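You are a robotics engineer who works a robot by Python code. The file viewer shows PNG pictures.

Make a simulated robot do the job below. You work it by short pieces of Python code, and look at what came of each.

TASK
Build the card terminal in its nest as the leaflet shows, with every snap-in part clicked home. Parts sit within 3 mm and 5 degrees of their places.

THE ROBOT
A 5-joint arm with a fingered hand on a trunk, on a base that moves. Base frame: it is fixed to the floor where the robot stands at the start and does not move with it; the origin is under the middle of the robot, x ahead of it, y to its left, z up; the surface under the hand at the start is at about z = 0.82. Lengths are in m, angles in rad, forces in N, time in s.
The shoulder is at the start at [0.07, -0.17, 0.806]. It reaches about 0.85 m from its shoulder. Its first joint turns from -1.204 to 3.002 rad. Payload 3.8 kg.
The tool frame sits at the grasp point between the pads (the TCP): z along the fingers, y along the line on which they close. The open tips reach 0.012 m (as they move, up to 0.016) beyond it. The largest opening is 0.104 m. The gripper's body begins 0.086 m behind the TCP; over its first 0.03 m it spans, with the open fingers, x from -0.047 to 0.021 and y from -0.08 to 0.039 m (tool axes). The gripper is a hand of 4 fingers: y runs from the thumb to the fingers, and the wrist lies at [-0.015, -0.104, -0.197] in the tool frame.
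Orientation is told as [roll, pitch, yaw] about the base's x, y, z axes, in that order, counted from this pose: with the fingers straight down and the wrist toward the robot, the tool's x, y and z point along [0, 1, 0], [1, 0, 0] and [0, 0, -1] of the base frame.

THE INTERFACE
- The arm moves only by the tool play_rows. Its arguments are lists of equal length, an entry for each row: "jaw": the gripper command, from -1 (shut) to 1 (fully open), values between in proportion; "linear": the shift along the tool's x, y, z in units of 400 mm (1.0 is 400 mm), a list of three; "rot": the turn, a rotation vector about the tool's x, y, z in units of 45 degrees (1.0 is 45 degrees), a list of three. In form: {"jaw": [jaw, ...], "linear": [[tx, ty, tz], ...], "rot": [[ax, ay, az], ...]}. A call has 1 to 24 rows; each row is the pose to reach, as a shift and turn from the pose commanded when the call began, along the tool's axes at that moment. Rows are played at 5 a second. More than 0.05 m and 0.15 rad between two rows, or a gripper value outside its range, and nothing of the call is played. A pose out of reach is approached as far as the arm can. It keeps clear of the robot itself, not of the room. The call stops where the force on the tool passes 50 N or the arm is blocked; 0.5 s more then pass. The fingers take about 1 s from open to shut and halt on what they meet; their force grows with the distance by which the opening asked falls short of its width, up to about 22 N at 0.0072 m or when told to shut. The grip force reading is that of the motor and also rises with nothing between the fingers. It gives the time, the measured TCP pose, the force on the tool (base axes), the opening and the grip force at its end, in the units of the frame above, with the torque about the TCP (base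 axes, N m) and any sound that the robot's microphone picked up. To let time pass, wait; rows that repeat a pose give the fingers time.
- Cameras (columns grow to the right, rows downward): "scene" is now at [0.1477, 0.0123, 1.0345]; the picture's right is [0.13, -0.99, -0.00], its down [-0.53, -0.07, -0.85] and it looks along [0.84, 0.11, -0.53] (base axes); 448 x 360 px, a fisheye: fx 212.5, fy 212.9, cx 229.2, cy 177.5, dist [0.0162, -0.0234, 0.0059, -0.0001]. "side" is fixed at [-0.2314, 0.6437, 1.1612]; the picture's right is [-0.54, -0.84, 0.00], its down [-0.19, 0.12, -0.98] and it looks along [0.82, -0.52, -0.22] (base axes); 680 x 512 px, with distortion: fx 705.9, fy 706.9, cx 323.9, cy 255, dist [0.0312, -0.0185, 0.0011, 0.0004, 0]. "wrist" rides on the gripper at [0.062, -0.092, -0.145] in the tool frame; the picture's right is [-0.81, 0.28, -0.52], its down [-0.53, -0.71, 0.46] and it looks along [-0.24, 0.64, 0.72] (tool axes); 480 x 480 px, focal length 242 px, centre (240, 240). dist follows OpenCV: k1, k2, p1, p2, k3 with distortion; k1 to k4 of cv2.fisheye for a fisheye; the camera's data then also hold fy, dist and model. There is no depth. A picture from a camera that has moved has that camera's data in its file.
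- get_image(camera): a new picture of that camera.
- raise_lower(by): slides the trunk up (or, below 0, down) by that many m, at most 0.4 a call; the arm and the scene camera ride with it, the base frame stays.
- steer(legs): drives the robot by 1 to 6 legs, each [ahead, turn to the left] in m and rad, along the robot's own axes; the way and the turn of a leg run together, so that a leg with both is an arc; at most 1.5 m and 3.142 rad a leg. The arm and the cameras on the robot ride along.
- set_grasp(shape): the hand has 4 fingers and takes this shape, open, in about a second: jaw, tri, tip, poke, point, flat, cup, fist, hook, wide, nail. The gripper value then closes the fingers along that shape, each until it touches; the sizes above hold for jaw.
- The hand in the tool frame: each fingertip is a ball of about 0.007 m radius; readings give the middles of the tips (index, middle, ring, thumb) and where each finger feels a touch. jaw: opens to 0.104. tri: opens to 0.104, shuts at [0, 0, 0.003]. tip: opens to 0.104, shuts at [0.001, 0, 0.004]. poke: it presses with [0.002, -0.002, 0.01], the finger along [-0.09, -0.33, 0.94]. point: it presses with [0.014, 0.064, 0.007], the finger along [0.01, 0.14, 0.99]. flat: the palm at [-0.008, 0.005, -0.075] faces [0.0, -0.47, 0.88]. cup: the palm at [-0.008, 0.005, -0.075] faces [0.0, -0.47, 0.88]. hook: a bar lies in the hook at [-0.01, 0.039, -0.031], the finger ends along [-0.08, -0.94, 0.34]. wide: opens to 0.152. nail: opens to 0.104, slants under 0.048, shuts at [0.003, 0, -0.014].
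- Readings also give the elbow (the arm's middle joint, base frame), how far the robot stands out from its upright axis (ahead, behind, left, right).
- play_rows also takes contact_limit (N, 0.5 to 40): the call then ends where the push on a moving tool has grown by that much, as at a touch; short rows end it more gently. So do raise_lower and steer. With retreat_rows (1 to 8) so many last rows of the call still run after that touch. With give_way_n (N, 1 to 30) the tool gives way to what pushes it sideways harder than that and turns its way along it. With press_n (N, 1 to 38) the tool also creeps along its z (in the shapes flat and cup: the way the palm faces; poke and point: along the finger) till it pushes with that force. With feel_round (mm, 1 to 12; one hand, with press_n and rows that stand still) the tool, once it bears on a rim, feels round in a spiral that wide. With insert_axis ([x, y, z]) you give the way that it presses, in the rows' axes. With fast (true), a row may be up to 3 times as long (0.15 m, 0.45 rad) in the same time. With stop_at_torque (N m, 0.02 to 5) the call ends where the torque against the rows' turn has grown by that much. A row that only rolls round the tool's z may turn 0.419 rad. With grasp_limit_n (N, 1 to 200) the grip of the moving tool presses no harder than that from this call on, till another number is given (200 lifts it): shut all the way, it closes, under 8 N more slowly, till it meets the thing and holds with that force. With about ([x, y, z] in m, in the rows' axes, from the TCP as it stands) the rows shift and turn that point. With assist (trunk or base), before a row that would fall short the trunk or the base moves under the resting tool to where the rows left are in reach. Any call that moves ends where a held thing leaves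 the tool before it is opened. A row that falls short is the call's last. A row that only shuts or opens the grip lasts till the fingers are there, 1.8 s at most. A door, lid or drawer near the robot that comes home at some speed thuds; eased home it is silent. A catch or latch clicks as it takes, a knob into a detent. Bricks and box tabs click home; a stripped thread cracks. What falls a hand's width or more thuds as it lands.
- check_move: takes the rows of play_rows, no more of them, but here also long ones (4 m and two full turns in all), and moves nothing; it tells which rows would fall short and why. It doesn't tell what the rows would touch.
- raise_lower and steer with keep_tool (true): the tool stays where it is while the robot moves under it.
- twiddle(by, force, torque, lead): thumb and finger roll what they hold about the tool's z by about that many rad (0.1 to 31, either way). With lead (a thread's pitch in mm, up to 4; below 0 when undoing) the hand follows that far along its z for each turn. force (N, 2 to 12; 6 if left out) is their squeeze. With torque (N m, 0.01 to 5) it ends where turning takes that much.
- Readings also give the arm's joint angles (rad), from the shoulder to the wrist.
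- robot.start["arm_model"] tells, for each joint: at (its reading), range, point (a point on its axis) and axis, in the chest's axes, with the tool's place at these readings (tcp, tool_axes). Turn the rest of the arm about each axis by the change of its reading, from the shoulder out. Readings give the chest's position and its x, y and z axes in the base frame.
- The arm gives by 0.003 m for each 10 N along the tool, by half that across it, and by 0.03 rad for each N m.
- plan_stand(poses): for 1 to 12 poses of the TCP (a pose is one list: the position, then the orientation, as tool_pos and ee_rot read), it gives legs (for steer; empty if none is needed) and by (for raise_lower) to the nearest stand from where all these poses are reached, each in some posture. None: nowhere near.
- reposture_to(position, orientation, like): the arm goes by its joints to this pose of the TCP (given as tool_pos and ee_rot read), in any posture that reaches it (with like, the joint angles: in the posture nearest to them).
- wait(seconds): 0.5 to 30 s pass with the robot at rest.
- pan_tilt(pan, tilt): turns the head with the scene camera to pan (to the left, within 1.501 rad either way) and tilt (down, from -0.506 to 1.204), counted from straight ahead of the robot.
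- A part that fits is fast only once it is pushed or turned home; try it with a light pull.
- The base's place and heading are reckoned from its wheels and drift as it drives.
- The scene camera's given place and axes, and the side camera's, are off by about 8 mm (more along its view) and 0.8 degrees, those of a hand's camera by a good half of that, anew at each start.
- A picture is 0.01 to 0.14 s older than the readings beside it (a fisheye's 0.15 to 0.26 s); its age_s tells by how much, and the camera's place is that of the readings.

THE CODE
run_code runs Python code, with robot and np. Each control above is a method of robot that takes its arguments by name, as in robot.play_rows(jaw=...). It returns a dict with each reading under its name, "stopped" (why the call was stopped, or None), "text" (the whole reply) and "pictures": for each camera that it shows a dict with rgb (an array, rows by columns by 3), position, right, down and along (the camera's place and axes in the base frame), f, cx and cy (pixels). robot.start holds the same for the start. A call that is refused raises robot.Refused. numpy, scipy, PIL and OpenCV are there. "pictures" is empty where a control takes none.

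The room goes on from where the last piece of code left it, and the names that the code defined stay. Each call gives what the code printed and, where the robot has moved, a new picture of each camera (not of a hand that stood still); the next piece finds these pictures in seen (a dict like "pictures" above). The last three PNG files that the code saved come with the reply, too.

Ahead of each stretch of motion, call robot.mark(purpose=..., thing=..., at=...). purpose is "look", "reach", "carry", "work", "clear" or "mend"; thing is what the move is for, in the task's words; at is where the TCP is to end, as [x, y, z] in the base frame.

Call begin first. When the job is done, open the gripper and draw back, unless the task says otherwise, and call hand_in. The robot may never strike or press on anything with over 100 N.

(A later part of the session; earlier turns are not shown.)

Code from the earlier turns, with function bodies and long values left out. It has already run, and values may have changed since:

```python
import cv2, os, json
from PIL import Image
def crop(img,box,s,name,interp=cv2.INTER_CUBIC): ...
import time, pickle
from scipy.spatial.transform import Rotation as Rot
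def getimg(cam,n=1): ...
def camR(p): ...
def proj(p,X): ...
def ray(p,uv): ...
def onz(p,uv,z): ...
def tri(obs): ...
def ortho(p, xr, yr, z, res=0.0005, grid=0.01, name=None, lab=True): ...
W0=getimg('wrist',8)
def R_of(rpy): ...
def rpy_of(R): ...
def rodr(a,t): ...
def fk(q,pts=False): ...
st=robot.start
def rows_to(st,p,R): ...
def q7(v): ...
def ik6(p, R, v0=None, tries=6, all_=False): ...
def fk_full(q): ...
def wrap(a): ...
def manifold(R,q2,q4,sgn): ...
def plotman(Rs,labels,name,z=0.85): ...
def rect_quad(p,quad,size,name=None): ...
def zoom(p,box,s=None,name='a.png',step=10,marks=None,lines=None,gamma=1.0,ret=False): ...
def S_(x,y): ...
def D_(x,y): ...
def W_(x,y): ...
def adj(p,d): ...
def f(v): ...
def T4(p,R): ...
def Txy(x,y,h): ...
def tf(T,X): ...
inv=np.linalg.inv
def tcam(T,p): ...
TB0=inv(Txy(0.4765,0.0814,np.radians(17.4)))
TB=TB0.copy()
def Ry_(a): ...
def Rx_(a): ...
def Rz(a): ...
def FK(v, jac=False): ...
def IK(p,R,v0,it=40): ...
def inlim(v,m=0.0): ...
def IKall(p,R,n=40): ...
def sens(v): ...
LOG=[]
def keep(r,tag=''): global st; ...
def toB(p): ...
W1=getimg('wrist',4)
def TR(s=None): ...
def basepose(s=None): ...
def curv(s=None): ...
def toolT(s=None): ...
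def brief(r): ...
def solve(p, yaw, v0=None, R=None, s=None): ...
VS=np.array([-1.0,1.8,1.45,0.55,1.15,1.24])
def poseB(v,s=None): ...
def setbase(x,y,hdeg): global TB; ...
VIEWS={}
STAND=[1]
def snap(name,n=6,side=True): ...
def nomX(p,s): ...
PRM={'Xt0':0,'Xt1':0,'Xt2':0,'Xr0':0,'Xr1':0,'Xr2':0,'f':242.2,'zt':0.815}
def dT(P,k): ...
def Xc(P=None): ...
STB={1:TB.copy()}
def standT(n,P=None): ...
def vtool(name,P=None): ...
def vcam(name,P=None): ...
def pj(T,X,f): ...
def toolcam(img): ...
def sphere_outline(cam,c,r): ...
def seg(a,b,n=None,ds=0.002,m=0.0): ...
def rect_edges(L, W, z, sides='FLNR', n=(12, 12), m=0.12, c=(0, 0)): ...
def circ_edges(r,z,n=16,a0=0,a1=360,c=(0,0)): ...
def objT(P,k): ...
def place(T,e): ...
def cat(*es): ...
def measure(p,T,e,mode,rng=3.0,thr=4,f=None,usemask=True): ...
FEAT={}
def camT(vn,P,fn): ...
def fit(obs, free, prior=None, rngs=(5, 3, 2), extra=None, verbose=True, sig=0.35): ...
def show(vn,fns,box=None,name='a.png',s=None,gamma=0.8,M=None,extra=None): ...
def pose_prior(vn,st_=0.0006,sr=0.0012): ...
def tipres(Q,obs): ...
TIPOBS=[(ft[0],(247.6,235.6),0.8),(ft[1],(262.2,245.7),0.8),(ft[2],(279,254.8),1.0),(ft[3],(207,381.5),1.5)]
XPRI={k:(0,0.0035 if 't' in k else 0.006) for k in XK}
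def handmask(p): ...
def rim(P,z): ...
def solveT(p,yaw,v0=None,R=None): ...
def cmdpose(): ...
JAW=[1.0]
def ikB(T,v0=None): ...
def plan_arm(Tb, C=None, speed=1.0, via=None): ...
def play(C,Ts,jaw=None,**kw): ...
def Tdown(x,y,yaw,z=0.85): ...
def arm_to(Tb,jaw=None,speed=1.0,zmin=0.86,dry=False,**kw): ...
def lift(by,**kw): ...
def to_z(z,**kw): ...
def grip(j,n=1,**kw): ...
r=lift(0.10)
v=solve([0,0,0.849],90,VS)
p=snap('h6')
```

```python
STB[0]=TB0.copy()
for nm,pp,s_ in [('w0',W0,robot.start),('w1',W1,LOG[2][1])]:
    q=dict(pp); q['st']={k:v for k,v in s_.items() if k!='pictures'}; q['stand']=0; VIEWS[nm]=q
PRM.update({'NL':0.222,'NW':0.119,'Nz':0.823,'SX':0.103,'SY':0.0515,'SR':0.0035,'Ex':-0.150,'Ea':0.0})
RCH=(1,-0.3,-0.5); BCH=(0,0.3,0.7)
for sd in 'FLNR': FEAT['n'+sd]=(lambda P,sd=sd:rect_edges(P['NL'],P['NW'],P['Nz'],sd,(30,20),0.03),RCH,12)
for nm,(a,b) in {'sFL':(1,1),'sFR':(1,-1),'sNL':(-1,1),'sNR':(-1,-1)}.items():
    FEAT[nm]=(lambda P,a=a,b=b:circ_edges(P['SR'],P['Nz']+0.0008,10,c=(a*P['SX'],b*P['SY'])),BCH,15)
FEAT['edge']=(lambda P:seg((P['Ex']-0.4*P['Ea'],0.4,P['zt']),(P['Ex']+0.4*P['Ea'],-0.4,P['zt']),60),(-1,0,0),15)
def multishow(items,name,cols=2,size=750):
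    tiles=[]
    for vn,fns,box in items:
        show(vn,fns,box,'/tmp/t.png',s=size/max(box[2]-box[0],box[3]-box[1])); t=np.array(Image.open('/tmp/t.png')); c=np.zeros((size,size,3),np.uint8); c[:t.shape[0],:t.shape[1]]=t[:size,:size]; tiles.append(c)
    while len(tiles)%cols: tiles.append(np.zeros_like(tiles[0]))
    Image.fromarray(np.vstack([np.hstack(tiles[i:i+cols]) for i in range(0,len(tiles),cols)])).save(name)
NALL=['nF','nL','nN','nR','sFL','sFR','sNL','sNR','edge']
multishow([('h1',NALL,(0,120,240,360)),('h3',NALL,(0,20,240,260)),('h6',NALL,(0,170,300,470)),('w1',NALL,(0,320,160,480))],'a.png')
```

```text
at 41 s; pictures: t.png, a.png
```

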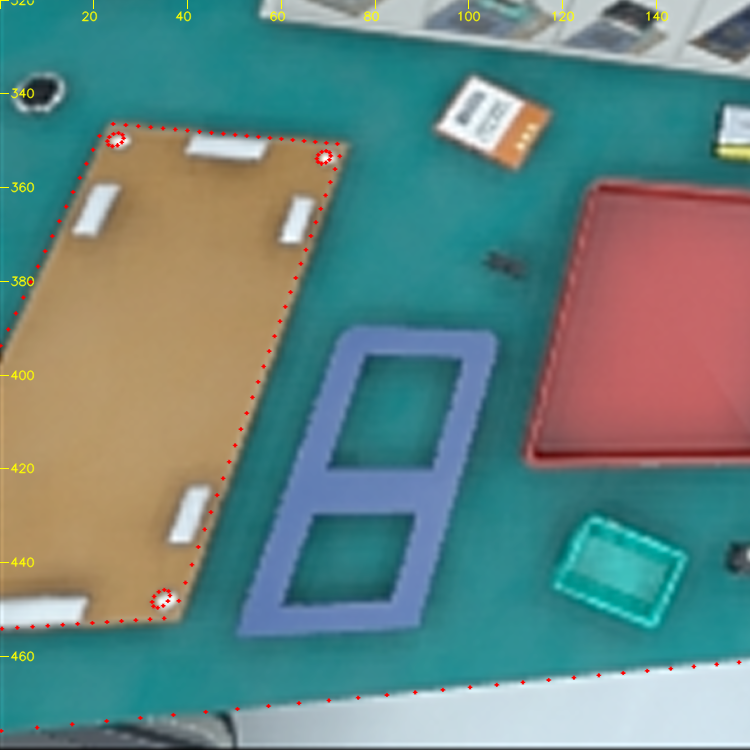

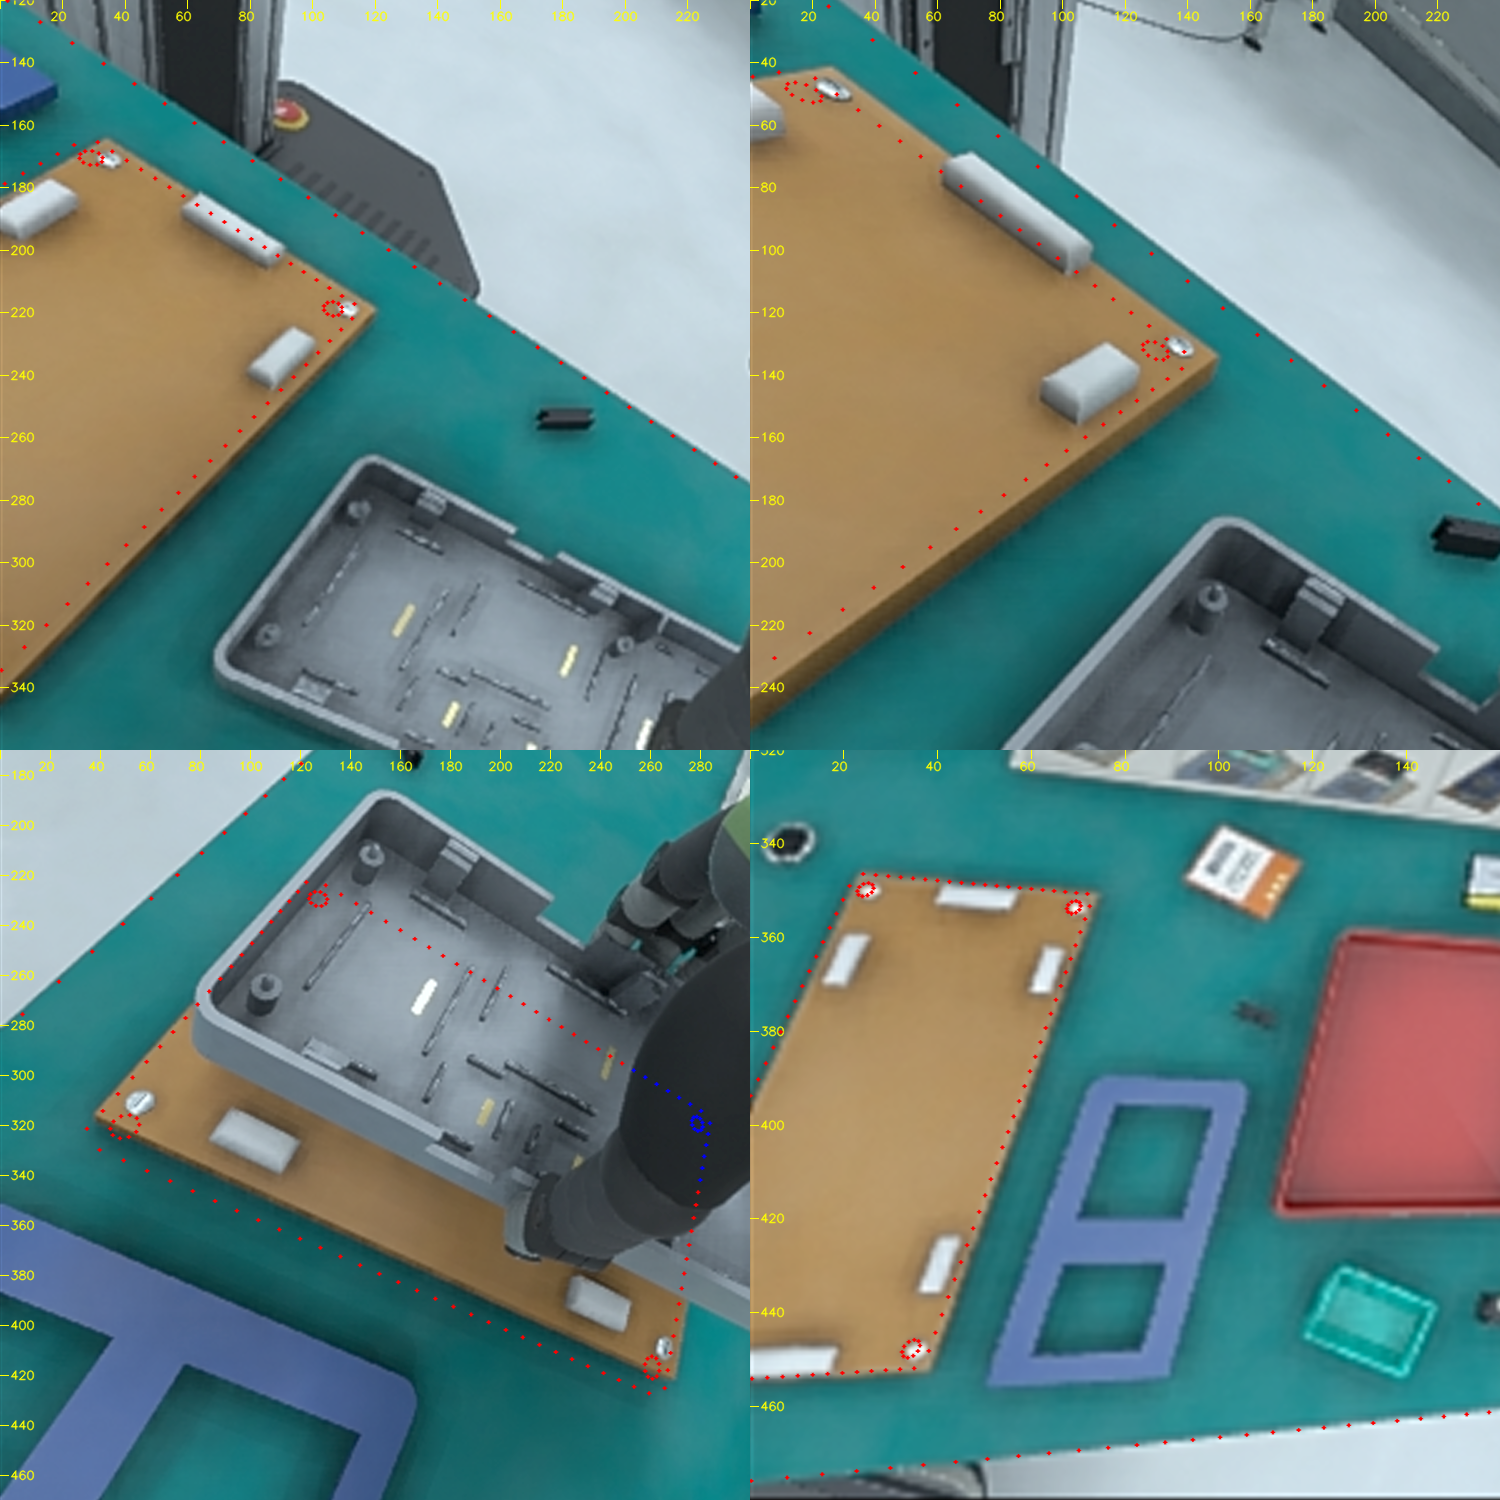

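```python
def show(vn,fns,box=None,name='a.png',s=None,gamma=0.8,extra=None):
    p=VIEWS[vn]; pts=[pj(camT(vn,PRM,fn),FEAT[fn][0](PRM)[0],PRM['f']) for fn in fns]; A=np.vstack(pts) if pts else np.zeros((0,2))
    if box is None: box=np.clip(np.r_[A.min(0)-15,A.max(0)+15],0,480).astype(int)
    x0,y0,x1,y1=box; s=s or min(1200/(x1-x0),900/(y1-y0),12)
    o=zoom(p,box,s,None,20,gamma=gamma,ret=True,lines=extra); hm=handmask(p)
    for q in A:
        if np.abs(q).max()>2000: continue
        c=(q-[x0,y0])*s; ii=np.clip(q.round().astype(int),0,479)
        cv2.circle(o,(int(c[0]*16),int(c[1]*16)),20,(255,0,0) if hm[ii[1],ii[0]]==0 else (0,0,255),-1,cv2.LINE_AA,4)
    if name: Image.fromarray(o).save(name)
    return o
def tile(ims,name,cols=2):
    h=max(i.shape[0] for i in ims); w=max(i.shape[1] for i in ims); ts=[]
    for t in ims: c=np.zeros((h,w,3),np.uint8); c[:t.shape[0],:t.shape[1]]=t; ts.append(c)
    while len(ts)%cols: ts.append(np.zeros_like(ts[0]))
    Image.fromarray(np.vstack([np.hstack(ts[i:i+cols]) for i in range(0,len(ts),cols)])).save(name)
def multishow(items,name,cols=2,size=700):
    tile([show(vn,fns,box,None,s=size/max(box[2]-box[0],box[3]-box[1])) for vn,fns,box in items],name,cols)
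FEAT['nNr']=(lambda P:seg((-P['NL']/2,-0.028,P['Nz']),(-P['NL']/2,-0.057,P['Nz']),8),RCH,12)
FEAT['nNl']=(lambda P:seg((-P['NL']/2,0.057,P['Nz']),(-P['NL']/2,0.028,P['Nz']),8),RCH,12)
FEAT['nFr']=(lambda P:seg((P['NL']/2,-0.057,P['Nz']),(P['NL']/2,-0.028,P['Nz']),8),RCH,12)
FEAT['nFl']=(lambda P:seg((P['NL']/2,0.028,P['Nz']),(P['NL']/2,0.057,P['Nz']),8),RCH,12)
FEAT['nL']=(lambda P:rect_edges(P['NL'],P['NW'],P['Nz'],'L',(30,20),0.03),(0.8,0.3,-0.3),12)
FEAT['nR']=(lambda P:rect_edges(P['NL'],P['NW'],P['Nz'],'R',(30,20),0.03),(0.8,0.3,-0.3),12)
PRM.update({'S1x':0.002,'S1y':-0.006}); PRM['H0x']+=0.002; PRM['H0y']-=0.006
OBS=[]
for v in ['h1','h2','h3','h4','h5']: OBS+=[(v,f) for f in ['nL','nNr','nNl','sNL','sNR']]
OBS+=[(v,'edge') for v in ['h1','h6','w1']]
OBS+=[('h6',f) for f in ['nR','nNr','nFr','sNR','sFR']]+[('w1',f) for f in ['nR','nL','nFr','nFl','nNr','sNR','sFR','sFL']]+[('w0',f) for f in ['nR','nFr','sFR']]
OBS+=[(v,'rim0') for v in ['h1','h2','h3']]
fit(OBS,['S1x','S1y','S1h','S0x','S0y','S0h','Nz','H0x','H0y','H0a'],rngs=(6,4),verbose=False)
vs=['h1','h2','h3','h4','h5','h6','w0','w1']; pri=dict(XPRI)
for v in vs: pri.update(pose_prior(v))
pri['zt']=(0.815,0.003); 
def ex(Q): return np.r_[tipres(Q,TIPOBS),(Q['Nz']-Q['zt']-0.008)/0.0007]
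G=['S1x','S1y','S1h','S0x','S0y','S0h','Nz','NL','NW','SX','SY','SR','Ex','Ea','H0x','H0y','H0a','HL','HW','HH']
t=time.time(); fit(OBS,G+list(pri),pri,rngs=(3,2),extra=ex); print(time.time()-t)
for v in vs: print(v,np.array([PRM[v+'.t%d'%i] for i in range(3)])*1000,np.degrees([PRM[v+'.r%d'%i] for i in range(3)]))
print(ex(PRM))
multishow([('h1',NALL,(0,120,240,360)),('h3',NALL,(0,20,240,260)),('h6',NALL,(0,170,300,470)),('w1',NALL,(0,320,160,480))],'a.png')
```

```text
h1:nL n23/30 rms0.12 | h1:nNr n8/8 rms0.08 | h1:nNl n8/8 rms0.14 | h1:sNL n10/10 rms0.13 | h1:sNR n10/10 rms0.50 | h2:nL n21/30 rms0.13 | h2:nNr n8/8 rms0.05 | h2:nNl n8/8 rms0.10 | h2:sNL n10/10 rms0.19 | h2:sNR n10/10 rms0.65 | h3:nL n20/30 rms0.17 | h3:nNr n8/8 rms0.06 | h3:nNl n8/8 rms0.16 | h3:sNL n10/10 rms0.79 | h3:sNR n10/10 rms0.67 | h4:nL n20/30 rms0.10 | h4:nNr n8/8 rms0.06 | h4:nNl n8/8 rms0.12 | h4:sNL n10/10 rms0.81 | h4:sNR n10/10 rms0.66 | h5:nL n23/30 rms0.48 | h5:nNr n8/8 rms0.06 | h5:nNl n8/8 rms0.08 | h5:sNL n10/10 rms0.25 | h5:sNR n10/10 rms0.65 | h1:edge n23/60 rms0.46 | h6:edge n29/60 rms0.33 | w1:edge n27/60 rms0.51 | h6:nR n30/30 rms0.90 | h6:nNr n8/8 rms0.54 | h6:nFr n7/8 rms0.12 | h6:sNR n10/10 rms0.44 | h6:sFR n10/10 rms0.47 | w1:nR n30/30 rms0.12 | w1:nL n13/30 rms0.21 | w1:nFr n8/8 rms0.29 | w1:nFl n8/8 rms0.22 | w1:nNr n8/8 rms0.14 | w1:sNR n10/10 rms0.23 | w1:sFR n10/10 rms0.33 | w1:sFL n10/10 rms0.29 | w0:nR n23/30 rms0.08 | w0:nFr n8/8 rms0.07 | w0:sFR n8/10 rms0.20 | h1:rim0 n60/86 rms0.07 | h2:rim0 n64/86 rms0.09 | h3:rim0 n53/86 rms0.48
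S1x=0.60(0.66)  S1y=-5.97(0.64)  S1h=-0.08(0.26)  S0x=-1.44(1.09)  S0y=2.60(1.18)  S0h=-0.42(0.27)  Nz=828.27(0.93)  NL=222.85(0.52)  NW=118.55(0.33)  SX=103.23(0.26)  SY=51.09(0.15)  SR=3.15(0.06)  Ex=-149.51(0.40)  Ea=0.05(0.07)  H0x=-10.72(0.49)  H0y=194.10(0.54)  H0a=92.54(0.08)  HL=192.50(0.86)  HW=81.24(0.36)  HH=25.96(0.97)  Xt0=1.16(0.86)  Xt1=2.76(0.62)  Xt2=-4.03(0.89)  Xr0=-0.42(0.10)  Xr1=0.05(0.07)  Xr2=-0.22(0.25)  zt=818.88(1.05)
15.081411838531494
h1 [-0.0931  0.0381  0.6555] [-0.0117  0.047  -0.0059]
h2 [ 0.0877  0.7755 -0.268 ] [ 0.0416 -0.0177 -0.0086]
h3 [ 0.4587  0.2092 -0.5798] [-0.0079 -0.0135  0.0485]
h4 [-0.1722  0.1922  0.2199] [-0.0179  0.005  -0.0184]
h5 [-0.1012 -1.0984  0.2506] [-0.0393  0.0072  0.0058]
h6 [-0.1802 -0.1161 -0.2443] [-0.0301 -0.0303 -0.0115]
w0 [-0.0529 -0.0521 -0.0351] [-0.0038  0.003   0.0091]
w1 [ 0.0529  0.0521 -0.1537] [ 0.0024 -0.0094 -0.0091]
[ 0.5235  0.9232  0.2277 -0.6077  0.2151 -1.0417 -0.4413 -0.3218  1.9946]
at 41 s; pictures: a.png
```

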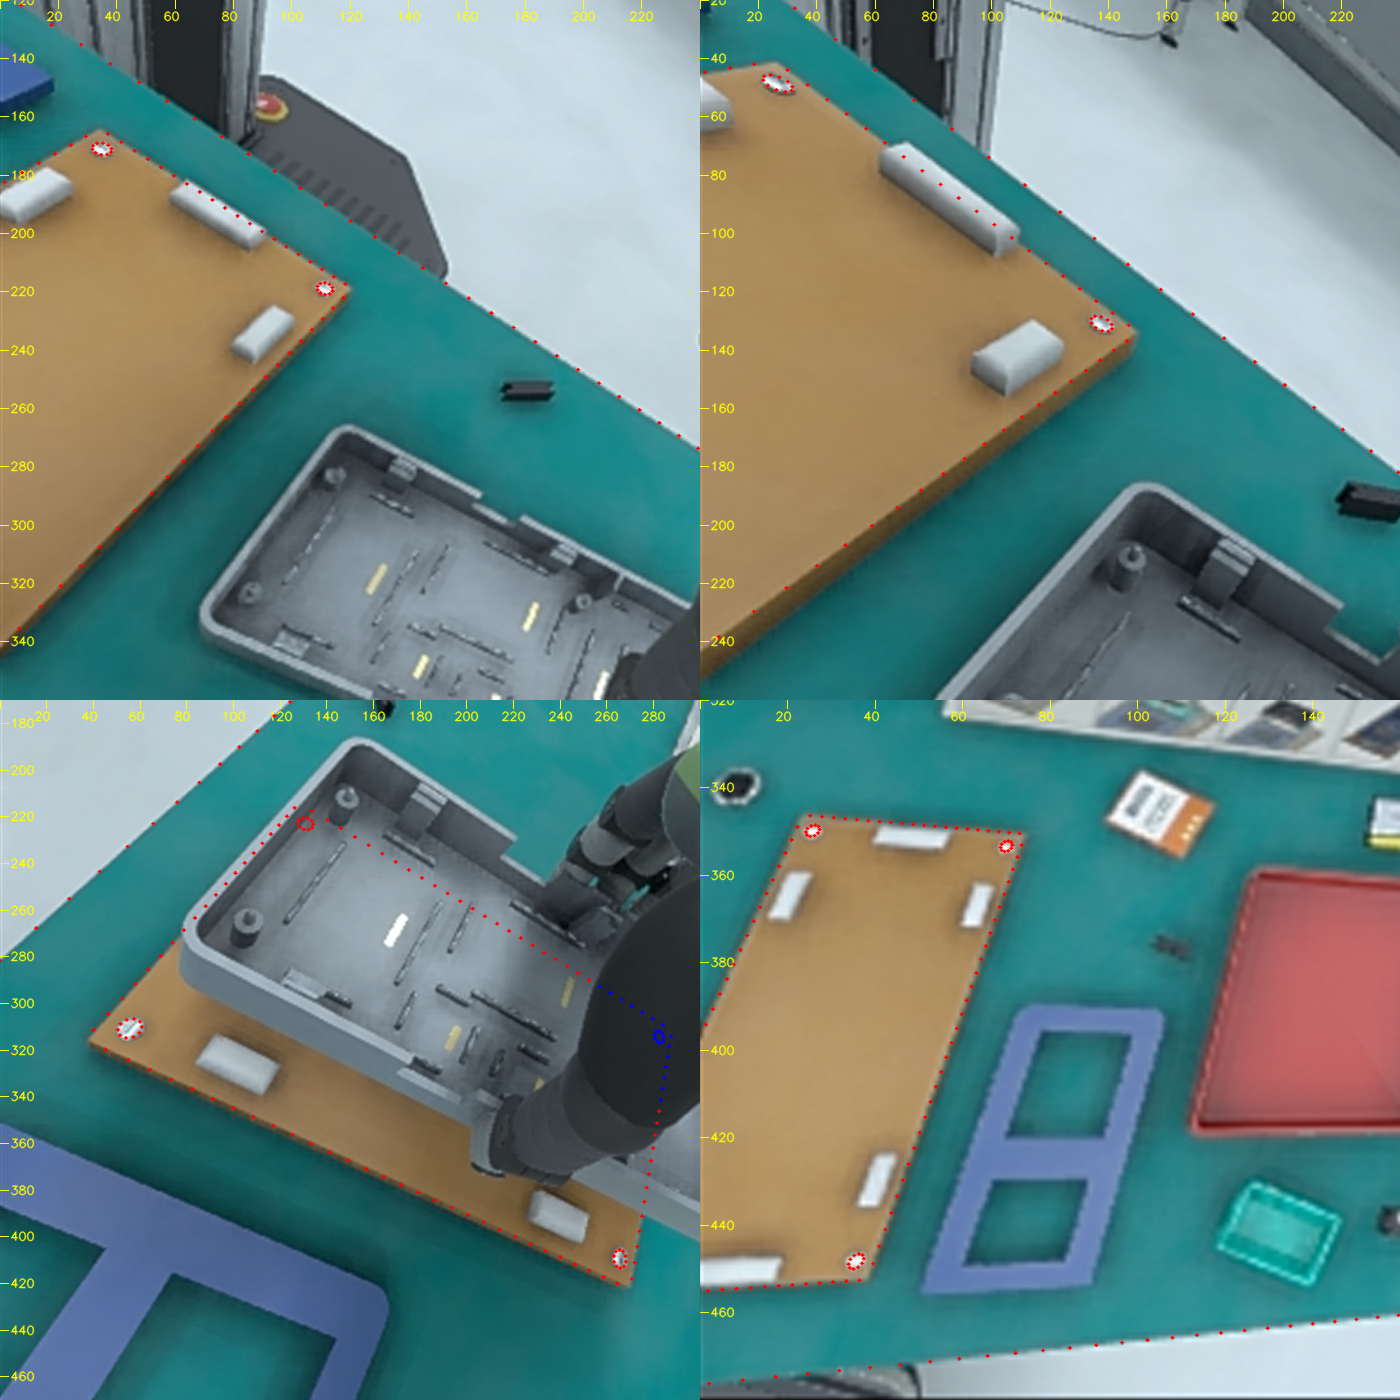

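```python
FEAT['nRt']=(lambda P:rect_edges(P['NL'],P['NW'],P['Nz'],'R',(30,20),0.03),(0.4,0.5,0.1),8)
FEAT['nLt']=(lambda P:rect_edges(P['NL'],P['NW'],P['Nz'],'L',(30,20),0.03),(0.4,0.5,0.1),8)
FEAT['nRb']=(lambda P:rect_edges(P['NL'],P['NW'],P['zt'],'R',(30,20),0.03),(0.5,-0.2,-0.6),8)
FEAT['nLb']=(lambda P:rect_edges(P['NL'],P['NW'],P['zt'],'L',(30,20),0.03),(0.5,-0.2,-0.6),8)
FEAT['h0b']=(lambda P:place(objT(P,'H0'),seg((-0.085,-P['HW']/2-0.0011,P['zt']),(0.085,-P['HW']/2-0.0011,P['zt']),30)),(1,0,0),8)
OBS=[]
for v in ['h1','h2','h3','h4','h5']: OBS+=[(v,f) for f in ['nNr','nNl','sNL']]
OBS+=[(v,f) for v in ['h2','h3','h4'] for f in ['nLt','nLb']]+[('h1','nLb'),('h5','nLb')]
OBS+=[(v,'edge') for v in ['h1','h6','w1']]
OBS+=[('h6',f) for f in ['nRb','nNr','nFr','sNR','sFR']]+[('w1',f) for f in ['nR','nL','nFr','nFl','nNr','sNR','sFR','sFL']]+[('w0',f) for f in ['nR','nFr','sFR']]
OBS+=[(v,'rim0') for v in ['h1','h2','h3']]+[('h2','h0b'),('h3','h0b')]
def ex(Q): return tipres(Q,TIPOBS)
fit(OBS,G+list(pri),pri,rngs=(3,2,1.5),extra=ex)
# housing in the hand: object frame = housing frame with rim at z=0, expressed in a z-up hand frame
HU=T4([0,0,0],R_of([0,0,np.pi/2]).T)   # hand-up frame (as bench axes when yaw=90) -> tool
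def inhand(P,k): return HU@objT(P,k)
T=inv(HU)@inv(vtool('h3'))@objT(PRM,'H0')@T4([0,0,PRM['zt']+PRM['HH']],np.eye(3)); print(T)
PRM.update({'Gx':T[0,3],'Gy':T[1,3],'Gz':T[2,3],'Ga':np.arctan2(T[1,0],T[0,0]),'Gp':0,'Gr':0})
FEAT['rimG']=(lambda P:place(inhand(P,'G'),rim(P,0)),'ridge',15,'tool')
for v in ['h3','h4','h5','h6']: fit([(v,'rimG')],['Gx','Gy','Gz','Ga','Gp','Gr'],rngs=(4,2,2))
multishow([('h6',['rimG','nRb','nRt','sNR','sFR'],(30,150,350,470)),('h3',['rim0','h0b','nLt','nLb'],(30,120,350,440))],'a.png',size=800)
```

```text
h1:nNr n8/8 rms0.12 | h1:nNl n8/8 rms0.18 | h1:sNL n10/10 rms0.11 | h2:nNr n8/8 rms0.07 | h2:nNl n8/8 rms0.10 | h2:sNL n10/10 rms0.13 | h3:nNr n8/8 rms0.08 | h3:nNl n8/8 rms0.12 | h3:sNL n9/10 rms0.25 | h4:nNr n8/8 rms0.09 | h4:nNl n8/8 rms0.12 | h4:sNL n9/10 rms0.29 | h5:nNr n8/8 rms0.07 | h5:nNl n8/8 rms0.08 | h5:sNL n10/10 rms0.29 | h2:nLt n21/30 rms0.05 | h2:nLb n21/30 rms0.12 | h3:nLt n20/30 rms0.06 | h3:nLb n20/30 rms0.10 | h4:nLt n20/30 rms0.04 | h4:nLb n20/30 rms0.10 | h1:nLb n23/30 rms0.12 | h5:nLb n23/30 rms0.24 | h1:edge n23/60 rms0.40 | h6:edge n29/60 rms0.32 | w1:edge n25/60 rms0.16 | h6:nRb n30/30 rms0.21 | h6:nNr n8/8 rms0.31 | h6:nFr n7/8 rms0.17 | h6:sNR n10/10 rms0.49 | h6:sFR n10/10 rms0.34 | w1:nR n30/30 rms0.10 | w1:nL n13/30 rms0.14 | w1:nFr n8/8 rms0.31 | w1:nFl n8/8 rms0.24 | w1:nNr n8/8 rms0.22 | w1:sNR n10/10 rms0.28 | w1:sFR n10/10 rms0.36 | w1:sFL n10/10 rms0.35 | w0:nR n23/30 rms0.10 | w0:nFr n8/8 rms0.07 | w0:sFR n10/10 rms0.28 | h1:rim0 n60/86 rms0.08 | h2:rim0 n64/86 rms0.09 | h3:rim0 n53/86 rms0.59 | h2:h0b n20/30 rms0.24 | h3:h0b n21/30 rms0.30
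S1x=0.25(0.67)  S1y=-6.30(0.66)  S1h=-0.09(0.26)  S0x=-1.26(1.09)  S0y=2.82(1.18)  S0h=-0.38(0.27)  Nz=828.73(0.95)  NL=222.44(0.55)  NW=118.71(0.39)  SX=103.17(0.28)  SY=51.39(0.21)  SR=3.25(0.07)  Ex=-149.58(0.38)  Ea=0.03(0.06)  H0x=-11.34(0.41)  H0y=194.16(0.53)  H0a=92.53(0.06)  HL=192.87(0.75)  HW=81.36(0.34)  HH=25.60(0.41)  Xt0=1.18(0.86)  Xt1=3.16(0.63)  Xt2=-3.88(0.90)  Xr0=-0.36(0.10)  Xr1=0.01(0.07)  Xr2=-0.17(0.25)  zt=818.62(0.98)
[[ 1.     -0.006   0.0005  0.0016]
 [ 0.006   1.      0.0007  0.0016]
 [-0.0005 -0.0007  1.      0.0031]
 [ 0.      0.      0.      1.    ]]
h3:rimG n52/86 rms0.21
Gx=0.97(0.27)  Gy=1.95(0.27)  Gz=2.90(0.40)  Ga=-0.17(0.17)  Gp=-0.52(0.44)  Gr=-0.16(0.52)
h4:rimG n53/86 rms0.26
Gx=1.36(0.26)  Gy=-1.08(0.27)  Gz=3.71(0.39)  Ga=-0.78(0.16)  Gp=-0.58(0.42)  Gr=-0.27(0.53)
h5:rimG n42/86 rms0.21
Gx=0.94(0.54)  Gy=0.43(0.36)  Gz=2.54(0.85)  Ga=-0.85(0.27)  Gp=-2.03(0.86)  Gr=-0.58(0.65)
h6:rimG n44/86 rms0.41
Gx=3.02(0.37)  Gy=0.44(0.46)  Gz=3.06(0.70)  Ga=-0.04(0.24)  Gp=0.43(0.65)  Gr=0.13(0.92)
at 41 s; pictures: a.png
```

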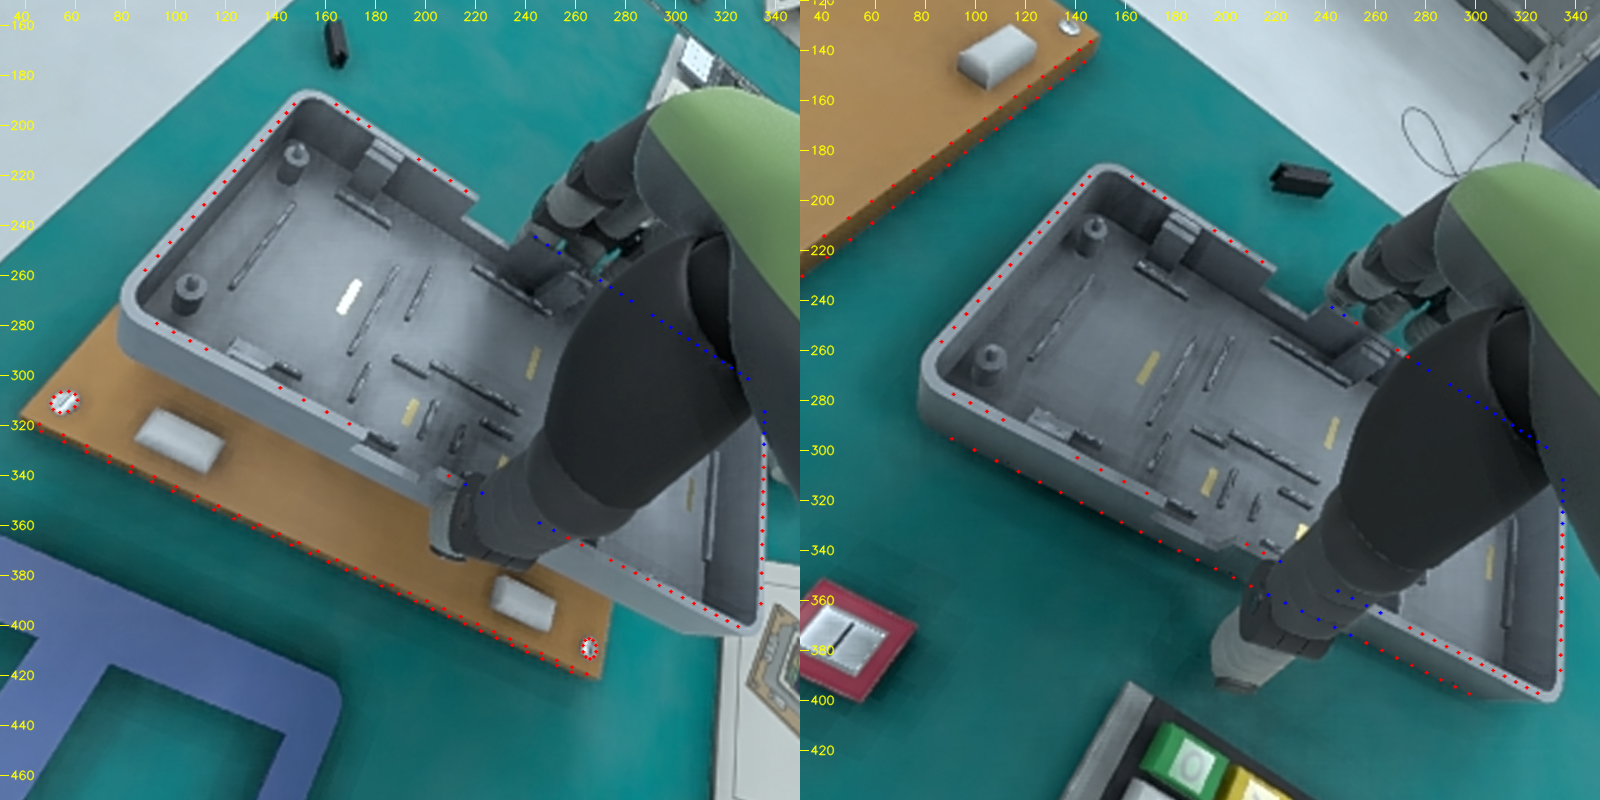

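```python
def rim2(P,z,off,sides='FLNR'):
    L,W=P['HL']/2+off,P['HW']/2+off; E=[]
    if 'F' in sides: E+=[seg((L,-W+0.010,z),(L,W-0.010,z),16)]
    if 'N' in sides: E+=[seg((-L,W-0.010,z),(-L,-W+0.010,z),16)]
    for a,b,n in [(0.087,0.042,10),(0.030,0.017,3),(-0.003,-0.012,3),(-0.04,-0.057,4),(-0.076,-0.087,3)]:
        if 'L' in sides: E.append(seg((a,W,z),(b,W,z),n))
        if 'R' in sides: E.append(seg((b,-W,z),(a,-W,z),n))
    return cat(*E)
PRM['Hwi']=0.0012; PRM['Hwo']=0.0012
IN=(-.33,-.33,-.33)
FEAT['rim0i']=(lambda P:place(objT(P,'H0'),rim2(P,P['zt']+P['HH'],-P['Hwi'])),IN,10)
FEAT['rim0o']=(lambda P:place(objT(P,'H0'),rim2(P,P['zt']+P['HH'],P['Hwi'])),(0.7,0.15,0.15),10)
FEAT['rimGi']=(lambda P:place(inhand(P,'G'),rim2(P,0,-P['Hwi'])),IN,10,'tool')
FEAT['rimGo']=(lambda P:place(inhand(P,'G'),rim2(P,0,P['Hwi'],'LN')),(0.7,0.15,0.15),10,'tool')
OBS=[o for o in OBS if o not in [('h2','rim0'),('h3','rim0')]]+[(v,f) for v in ['h2','h3'] for f in ['rim0i','rim0o']]
fit(OBS,G+['Hwi']+list(pri),pri,rngs=(2,1.5),extra=ex)
for v in ['h3','h4','h5','h6']: fit([(v,'rimGi'),(v,'rimGo')],['Gx','Gy','Gz','Ga','Gp','Gr'],rngs=(4,2,2))
TH=vtool('h6')@inhand(PRM,'G'); print('housing now',TH[:3,3]*1000,np.degrees(Rot.from_matrix(TH[:3,:3]).as_euler('xyz')))
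tile([show('h6',['rimGi','rimGo'],(60,170,350,420),None,3),ortho(vcam('h6'),(-0.12,0.12),(-0.07,0.0),PRM['Nz']+0.0005,0.0003,0.01),ortho(vcam('h2'),(-0.12,0.12),(-0.07,0.07),PRM['Nz']+0.0005,0.0003,0.01)],'a.png',3)
```

```text
h1:nNr n8/8 rms0.11 | h1:nNl n8/8 rms0.18 | h1:sNL n10/10 rms0.11 | h2:nNr n8/8 rms0.07 | h2:nNl n8/8 rms0.10 | h2:sNL n10/10 rms0.13 | h3:nNr n8/8 rms0.08 | h3:nNl n8/8 rms0.12 | h3:sNL n9/10 rms0.25 | h4:nNr n8/8 rms0.09 | h4:nNl n8/8 rms0.12 | h4:sNL n9/10 rms0.29 | h5:nNr n8/8 rms0.07 | h5:nNl n8/8 rms0.08 | h5:sNL n10/10 rms0.29 | h2:nLt n21/30 rms0.05 | h2:nLb n21/30 rms0.12 | h3:nLt n20/30 rms0.05 | h3:nLb n20/30 rms0.10 | h4:nLt n20/30 rms0.04 | h4:nLb n20/30 rms0.10 | h1:nLb n23/30 rms0.12 | h5:nLb n23/30 rms0.24 | h1:edge n23/60 rms0.40 | h6:edge n29/60 rms0.32 | w1:edge n25/60 rms0.16 | h6:nRb n30/30 rms0.21 | h6:nNr n8/8 rms0.31 | h6:nFr n7/8 rms0.17 | h6:sNR n10/10 rms0.49 | h6:sFR n10/10 rms0.34 | w1:nR n30/30 rms0.10 | w1:nL n13/30 rms0.14 | w1:nFr n8/8 rms0.31 | w1:nFl n8/8 rms0.24 | w1:nNr n8/8 rms0.22 | w1:sNR n10/10 rms0.28 | w1:sFR n10/10 rms0.36 | w1:sFL n10/10 rms0.35 | w0:nR n23/30 rms0.10 | w0:nFr n8/8 rms0.07 | w0:sFR n10/10 rms0.28 | h1:rim0 n60/86 rms0.08 | h2:h0b n20/30 rms0.24 | h3:h0b n21/30 rms0.28 | h2:rim0i n58/78 rms0.13 | h2:rim0o n60/78 rms0.09 | h3:rim0i n55/78 rms0.14 | h3:rim0o n56/78 rms0.10
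S1x=0.25(0.67)  S1y=-6.30(0.66)  S1h=-0.09(0.26)  S0x=-1.24(1.08)  S0y=2.81(1.18)  S0h=-0.38(0.27)  Nz=828.73(0.95)  NL=222.44(0.55)  NW=118.72(0.39)  SX=103.17(0.28)  SY=51.40(0.21)  SR=3.25(0.07)  Ex=-149.59(0.38)  Ea=0.03(0.06)  H0x=-11.35(0.40)  H0y=194.17(0.53)  H0a=92.54(0.06)  HL=192.89(0.73)  HW=81.35(0.32)  HH=25.56(0.34)  Hwi=1.38(0.03)  Xt0=1.18(0.86)  Xt1=3.17(0.62)  Xt2=-3.89(0.90)  Xr0=-0.36(0.10)  Xr1=0.01(0.07)  Xr2=-0.17(0.25)  zt=818.61(0.97)
h3:rimGi n56/78 rms0.11 | h3:rimGo n25/39 rms0.06
Gx=1.54(0.20)  Gy=1.65(0.22)  Gz=2.97(0.35)  Ga=0.28(0.15)  Gp=-0.08(0.35)  Gr=0.26(0.41)
h4:rimGi n53/78 rms0.12 | h4:rimGo n23/39 rms0.06
Gx=1.97(0.24)  Gy=-1.34(0.27)  Gz=3.82(0.40)  Ga=-0.30(0.16)  Gp=-0.10(0.42)  Gr=0.05(0.54)
h5:rimGi n52/78 rms0.12 | h5:rimGo n16/39 rms0.04
Gx=1.98(0.29)  Gy=-0.15(0.30)  Gz=3.58(0.45)  Ga=-0.18(0.18)  Gp=-0.80(0.51)  Gr=0.12(0.64)
h6:rimGi n55/78 rms0.10 | h6:rimGo n23/39 rms0.07
Gx=2.63(0.21)  Gy=-0.21(0.25)  Gz=3.61(0.39)  Ga=0.10(0.14)  Gp=0.53(0.38)  Gr=0.31(0.50)
housing now [  3.0299  -6.6811 917.0527] [0.2863 0.6197 0.2577]
at 41 s; pictures: none, as the robot has not moved
```

View /workdir/runs/start0/a.png

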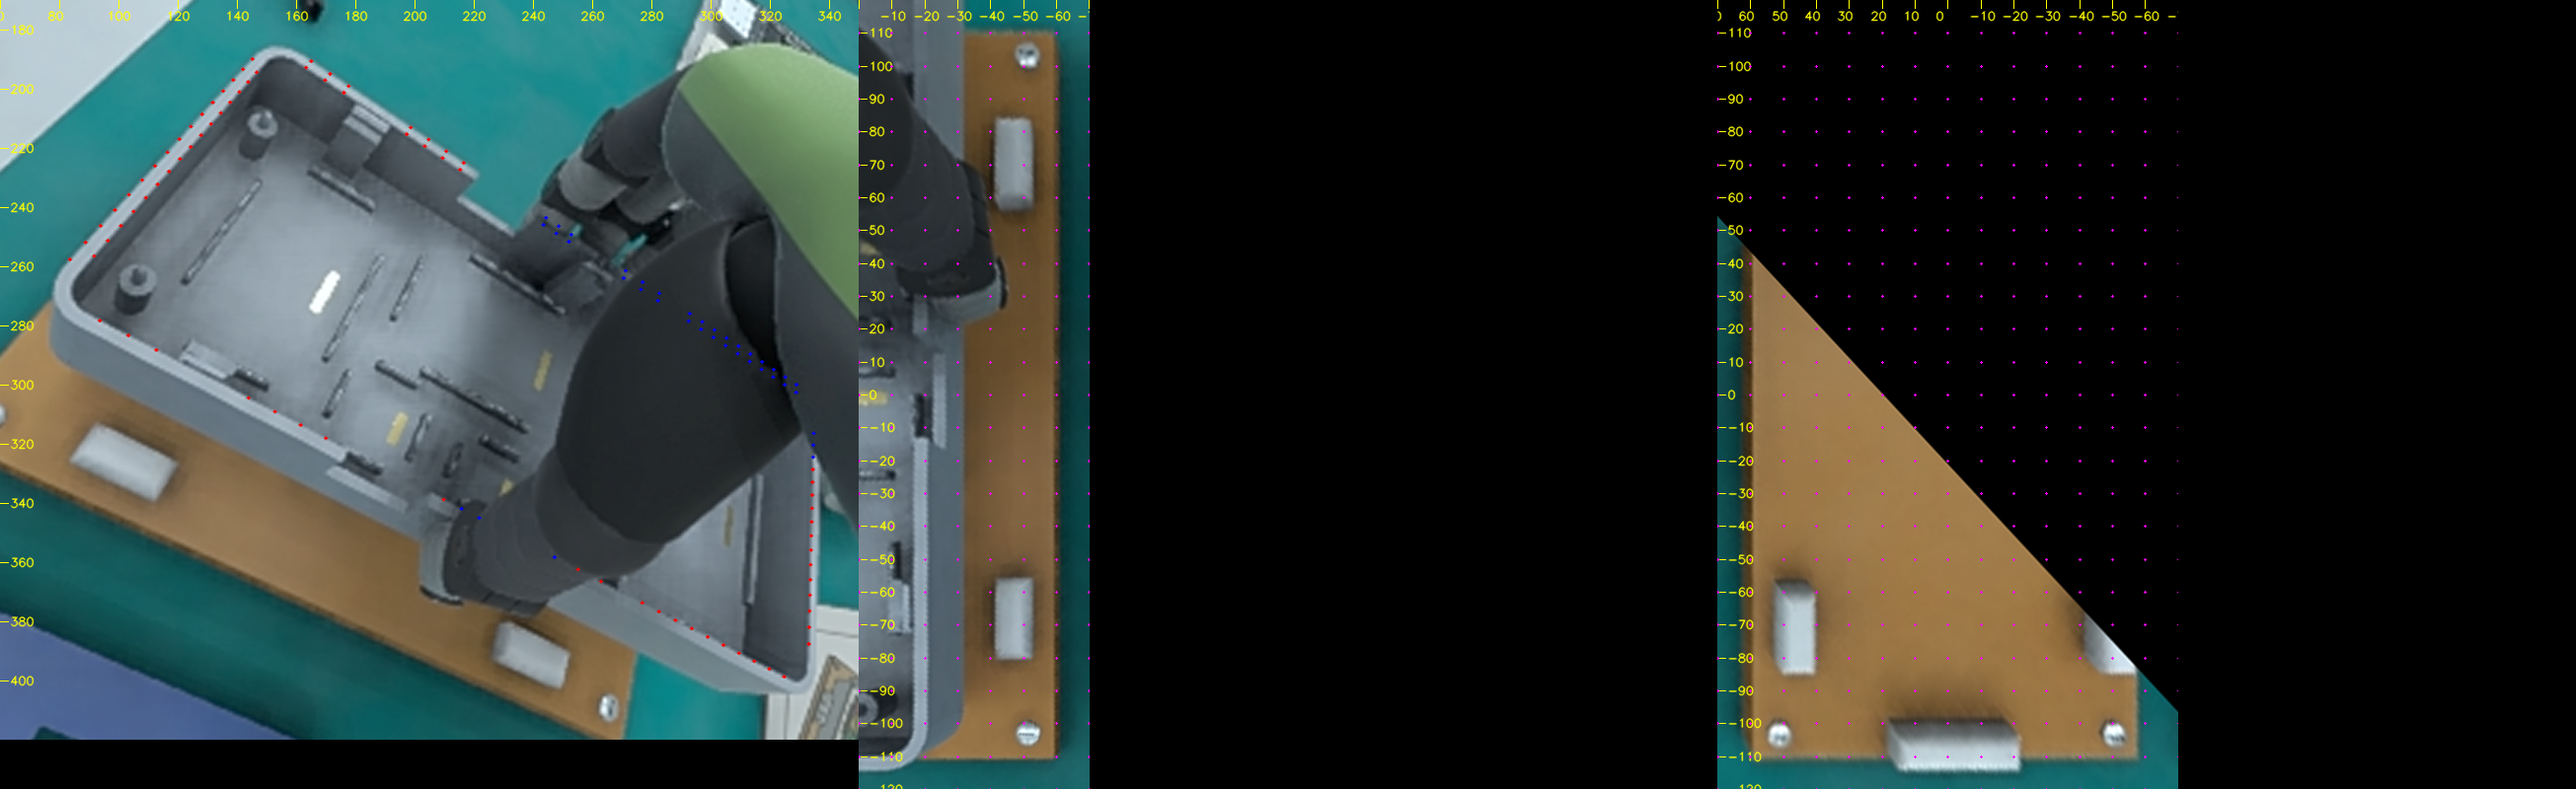

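```python
def useStand():
    global TB
    TB=standT(STAND[0])
useStand()
def nudge(D,jaw=None,zmin=0.83,speed=1.0,**kw):
    # D: bench-frame rigid correction applied to the commanded tool pose
    C=cmdpose(); Tb=D@TB@C; vc=ikB(C); vt=ikB(inv(TB)@Tb,vc); assert inlim(np.r_[vt[:5],1.0],-0.02),vt
    h=float(np.clip(vc[5],curv()[5]-0.0015,curv()[5]+0.0015)); vt[5]=h
    d=np.linalg.norm(poseB(vt)[:3,3]-C[:3,3]); n=max(1,int(np.ceil(d/(0.02*speed))),int(np.ceil(Rot.from_matrix(D[:3,:3]).magnitude()/0.1)))
    Ts=[poseB(vc+(vt-vc)*(i+1)/n) for i in range(n)]
    print('nudge mm',((TB@Ts[-1])[:3,3]-(TB@C)[:3,3])*1000)
    assert min(T[2,3] for T in Ts)>zmin
    r=play(C,Ts,jaw,**kw); brief(r); return r
def corr(Tnow,x,y,yawdeg,level=True):
    # correction that takes the part from Tnow to (x,y,yaw), level or keeping its tilt
    if level: Rt=Rz(np.radians(yawdeg))
    else: Rt=Rz(np.radians(yawdeg)-np.arctan2(Tnow[1,0],Tnow[0,0]))@Tnow[:3,:3]
    return T4([x,y,Tnow[2,3]],Rt)@inv(Tnow)
def eul(T): return '%s mm %s deg'%((T[:3,3]*1000).round(2),np.degrees(Rot.from_matrix(T[:3,:3]).as_euler('xyz')).round(2))
nudge(corr(TH,0,0,0))
to_z(0.867)
p=snap('h7')
vp=pose_prior('h7',0.001,0.002)
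fit([('h7',f) for f in ['nRb','nNr','nFr','sNR','sFR','edge']],list(vp),vp,rngs=(3,2),verbose=2)
fit([('h7','rimGi'),('h7','rimGo')],['Gx','Gy','Gz','Ga','Gp','Gr'],rngs=(3,2))
TH=vtool('h7')@inhand(PRM,'G'); print(eul(TH))
show('h7',['rimGi','rimGo','nRb','nNr','nFr','sNR','sFR'],(30,150,360,450)); zoom(p['side'],(280,260,500,400),6,'b.png')
```

```text
nudge mm [-2.9878  6.6757  3.7445]
t 42.0 stop None | tcp [ -4.4   2.1 916.4] rpy [-0.23  0.29 89.53] | F [-0.2, 0.2, -0.7] M [0.0, 0.0, -0.01] | w 0.0784 gf 13.3 | base [-463.1 -235.6] 93.71 chest 1.4874
   >> touch: [[0.0059, 0.042, 0.0042], [-0.0106, 0.0403, 0.0048], [-0.0265, 0.0414, 0.0001], [-0.0007, -0.0415, 0.0027]]
   >> joints allow a turn about the tool's z of: [0.0, 0.0]
t 43.2 stop None | tcp [ -2.9   1.6 867.5] rpy [-0.29  0.34 89.53] | F [0.4, -0.1, -0.4] M [0.0, 0.05, -0.01] | w 0.0784 gf 14.6 | base [-463.1 -235.6] 93.71 chest 1.4368
   >> touch: [[0.0063, 0.0419, 0.0042], [-0.0113, 0.0419, 0.004], [-0.0272, 0.0409, 0.0001], [0.0004, -0.0417, 0.0034]]
h7:nRb n30/30 rms0.25 | h7:nNr n8/8 rms0.30 | h7:nFr n6/8 rms0.09 | h7:sNR n10/10 rms0.19 | h7:sFR n9/10 rms0.70 | h7:edge n26/60 rms0.49
h7.t0=-0.31(0.16)  h7.t1=-0.55(0.10)  h7.t2=0.18(0.19)  h7.r0=-0.08(0.10)  h7.r1=-0.09(0.09)  h7.r2=0.05(0.04)
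h7:rimGi n55/78 rms0.10 | h7:rimGo n16/39 rms0.08
Gx=2.36(0.22)  Gy=-0.15(0.25)  Gz=3.49(0.38)  Ga=-0.24(0.15)  Gp=0.33(0.38)  Gr=0.45(0.50)
[ -0.85   0.9  871.19] mm [ 0.03 -0.05 -0.67] deg
at 43 s; pictures: scene, wrist, side, a.png, b.png
```

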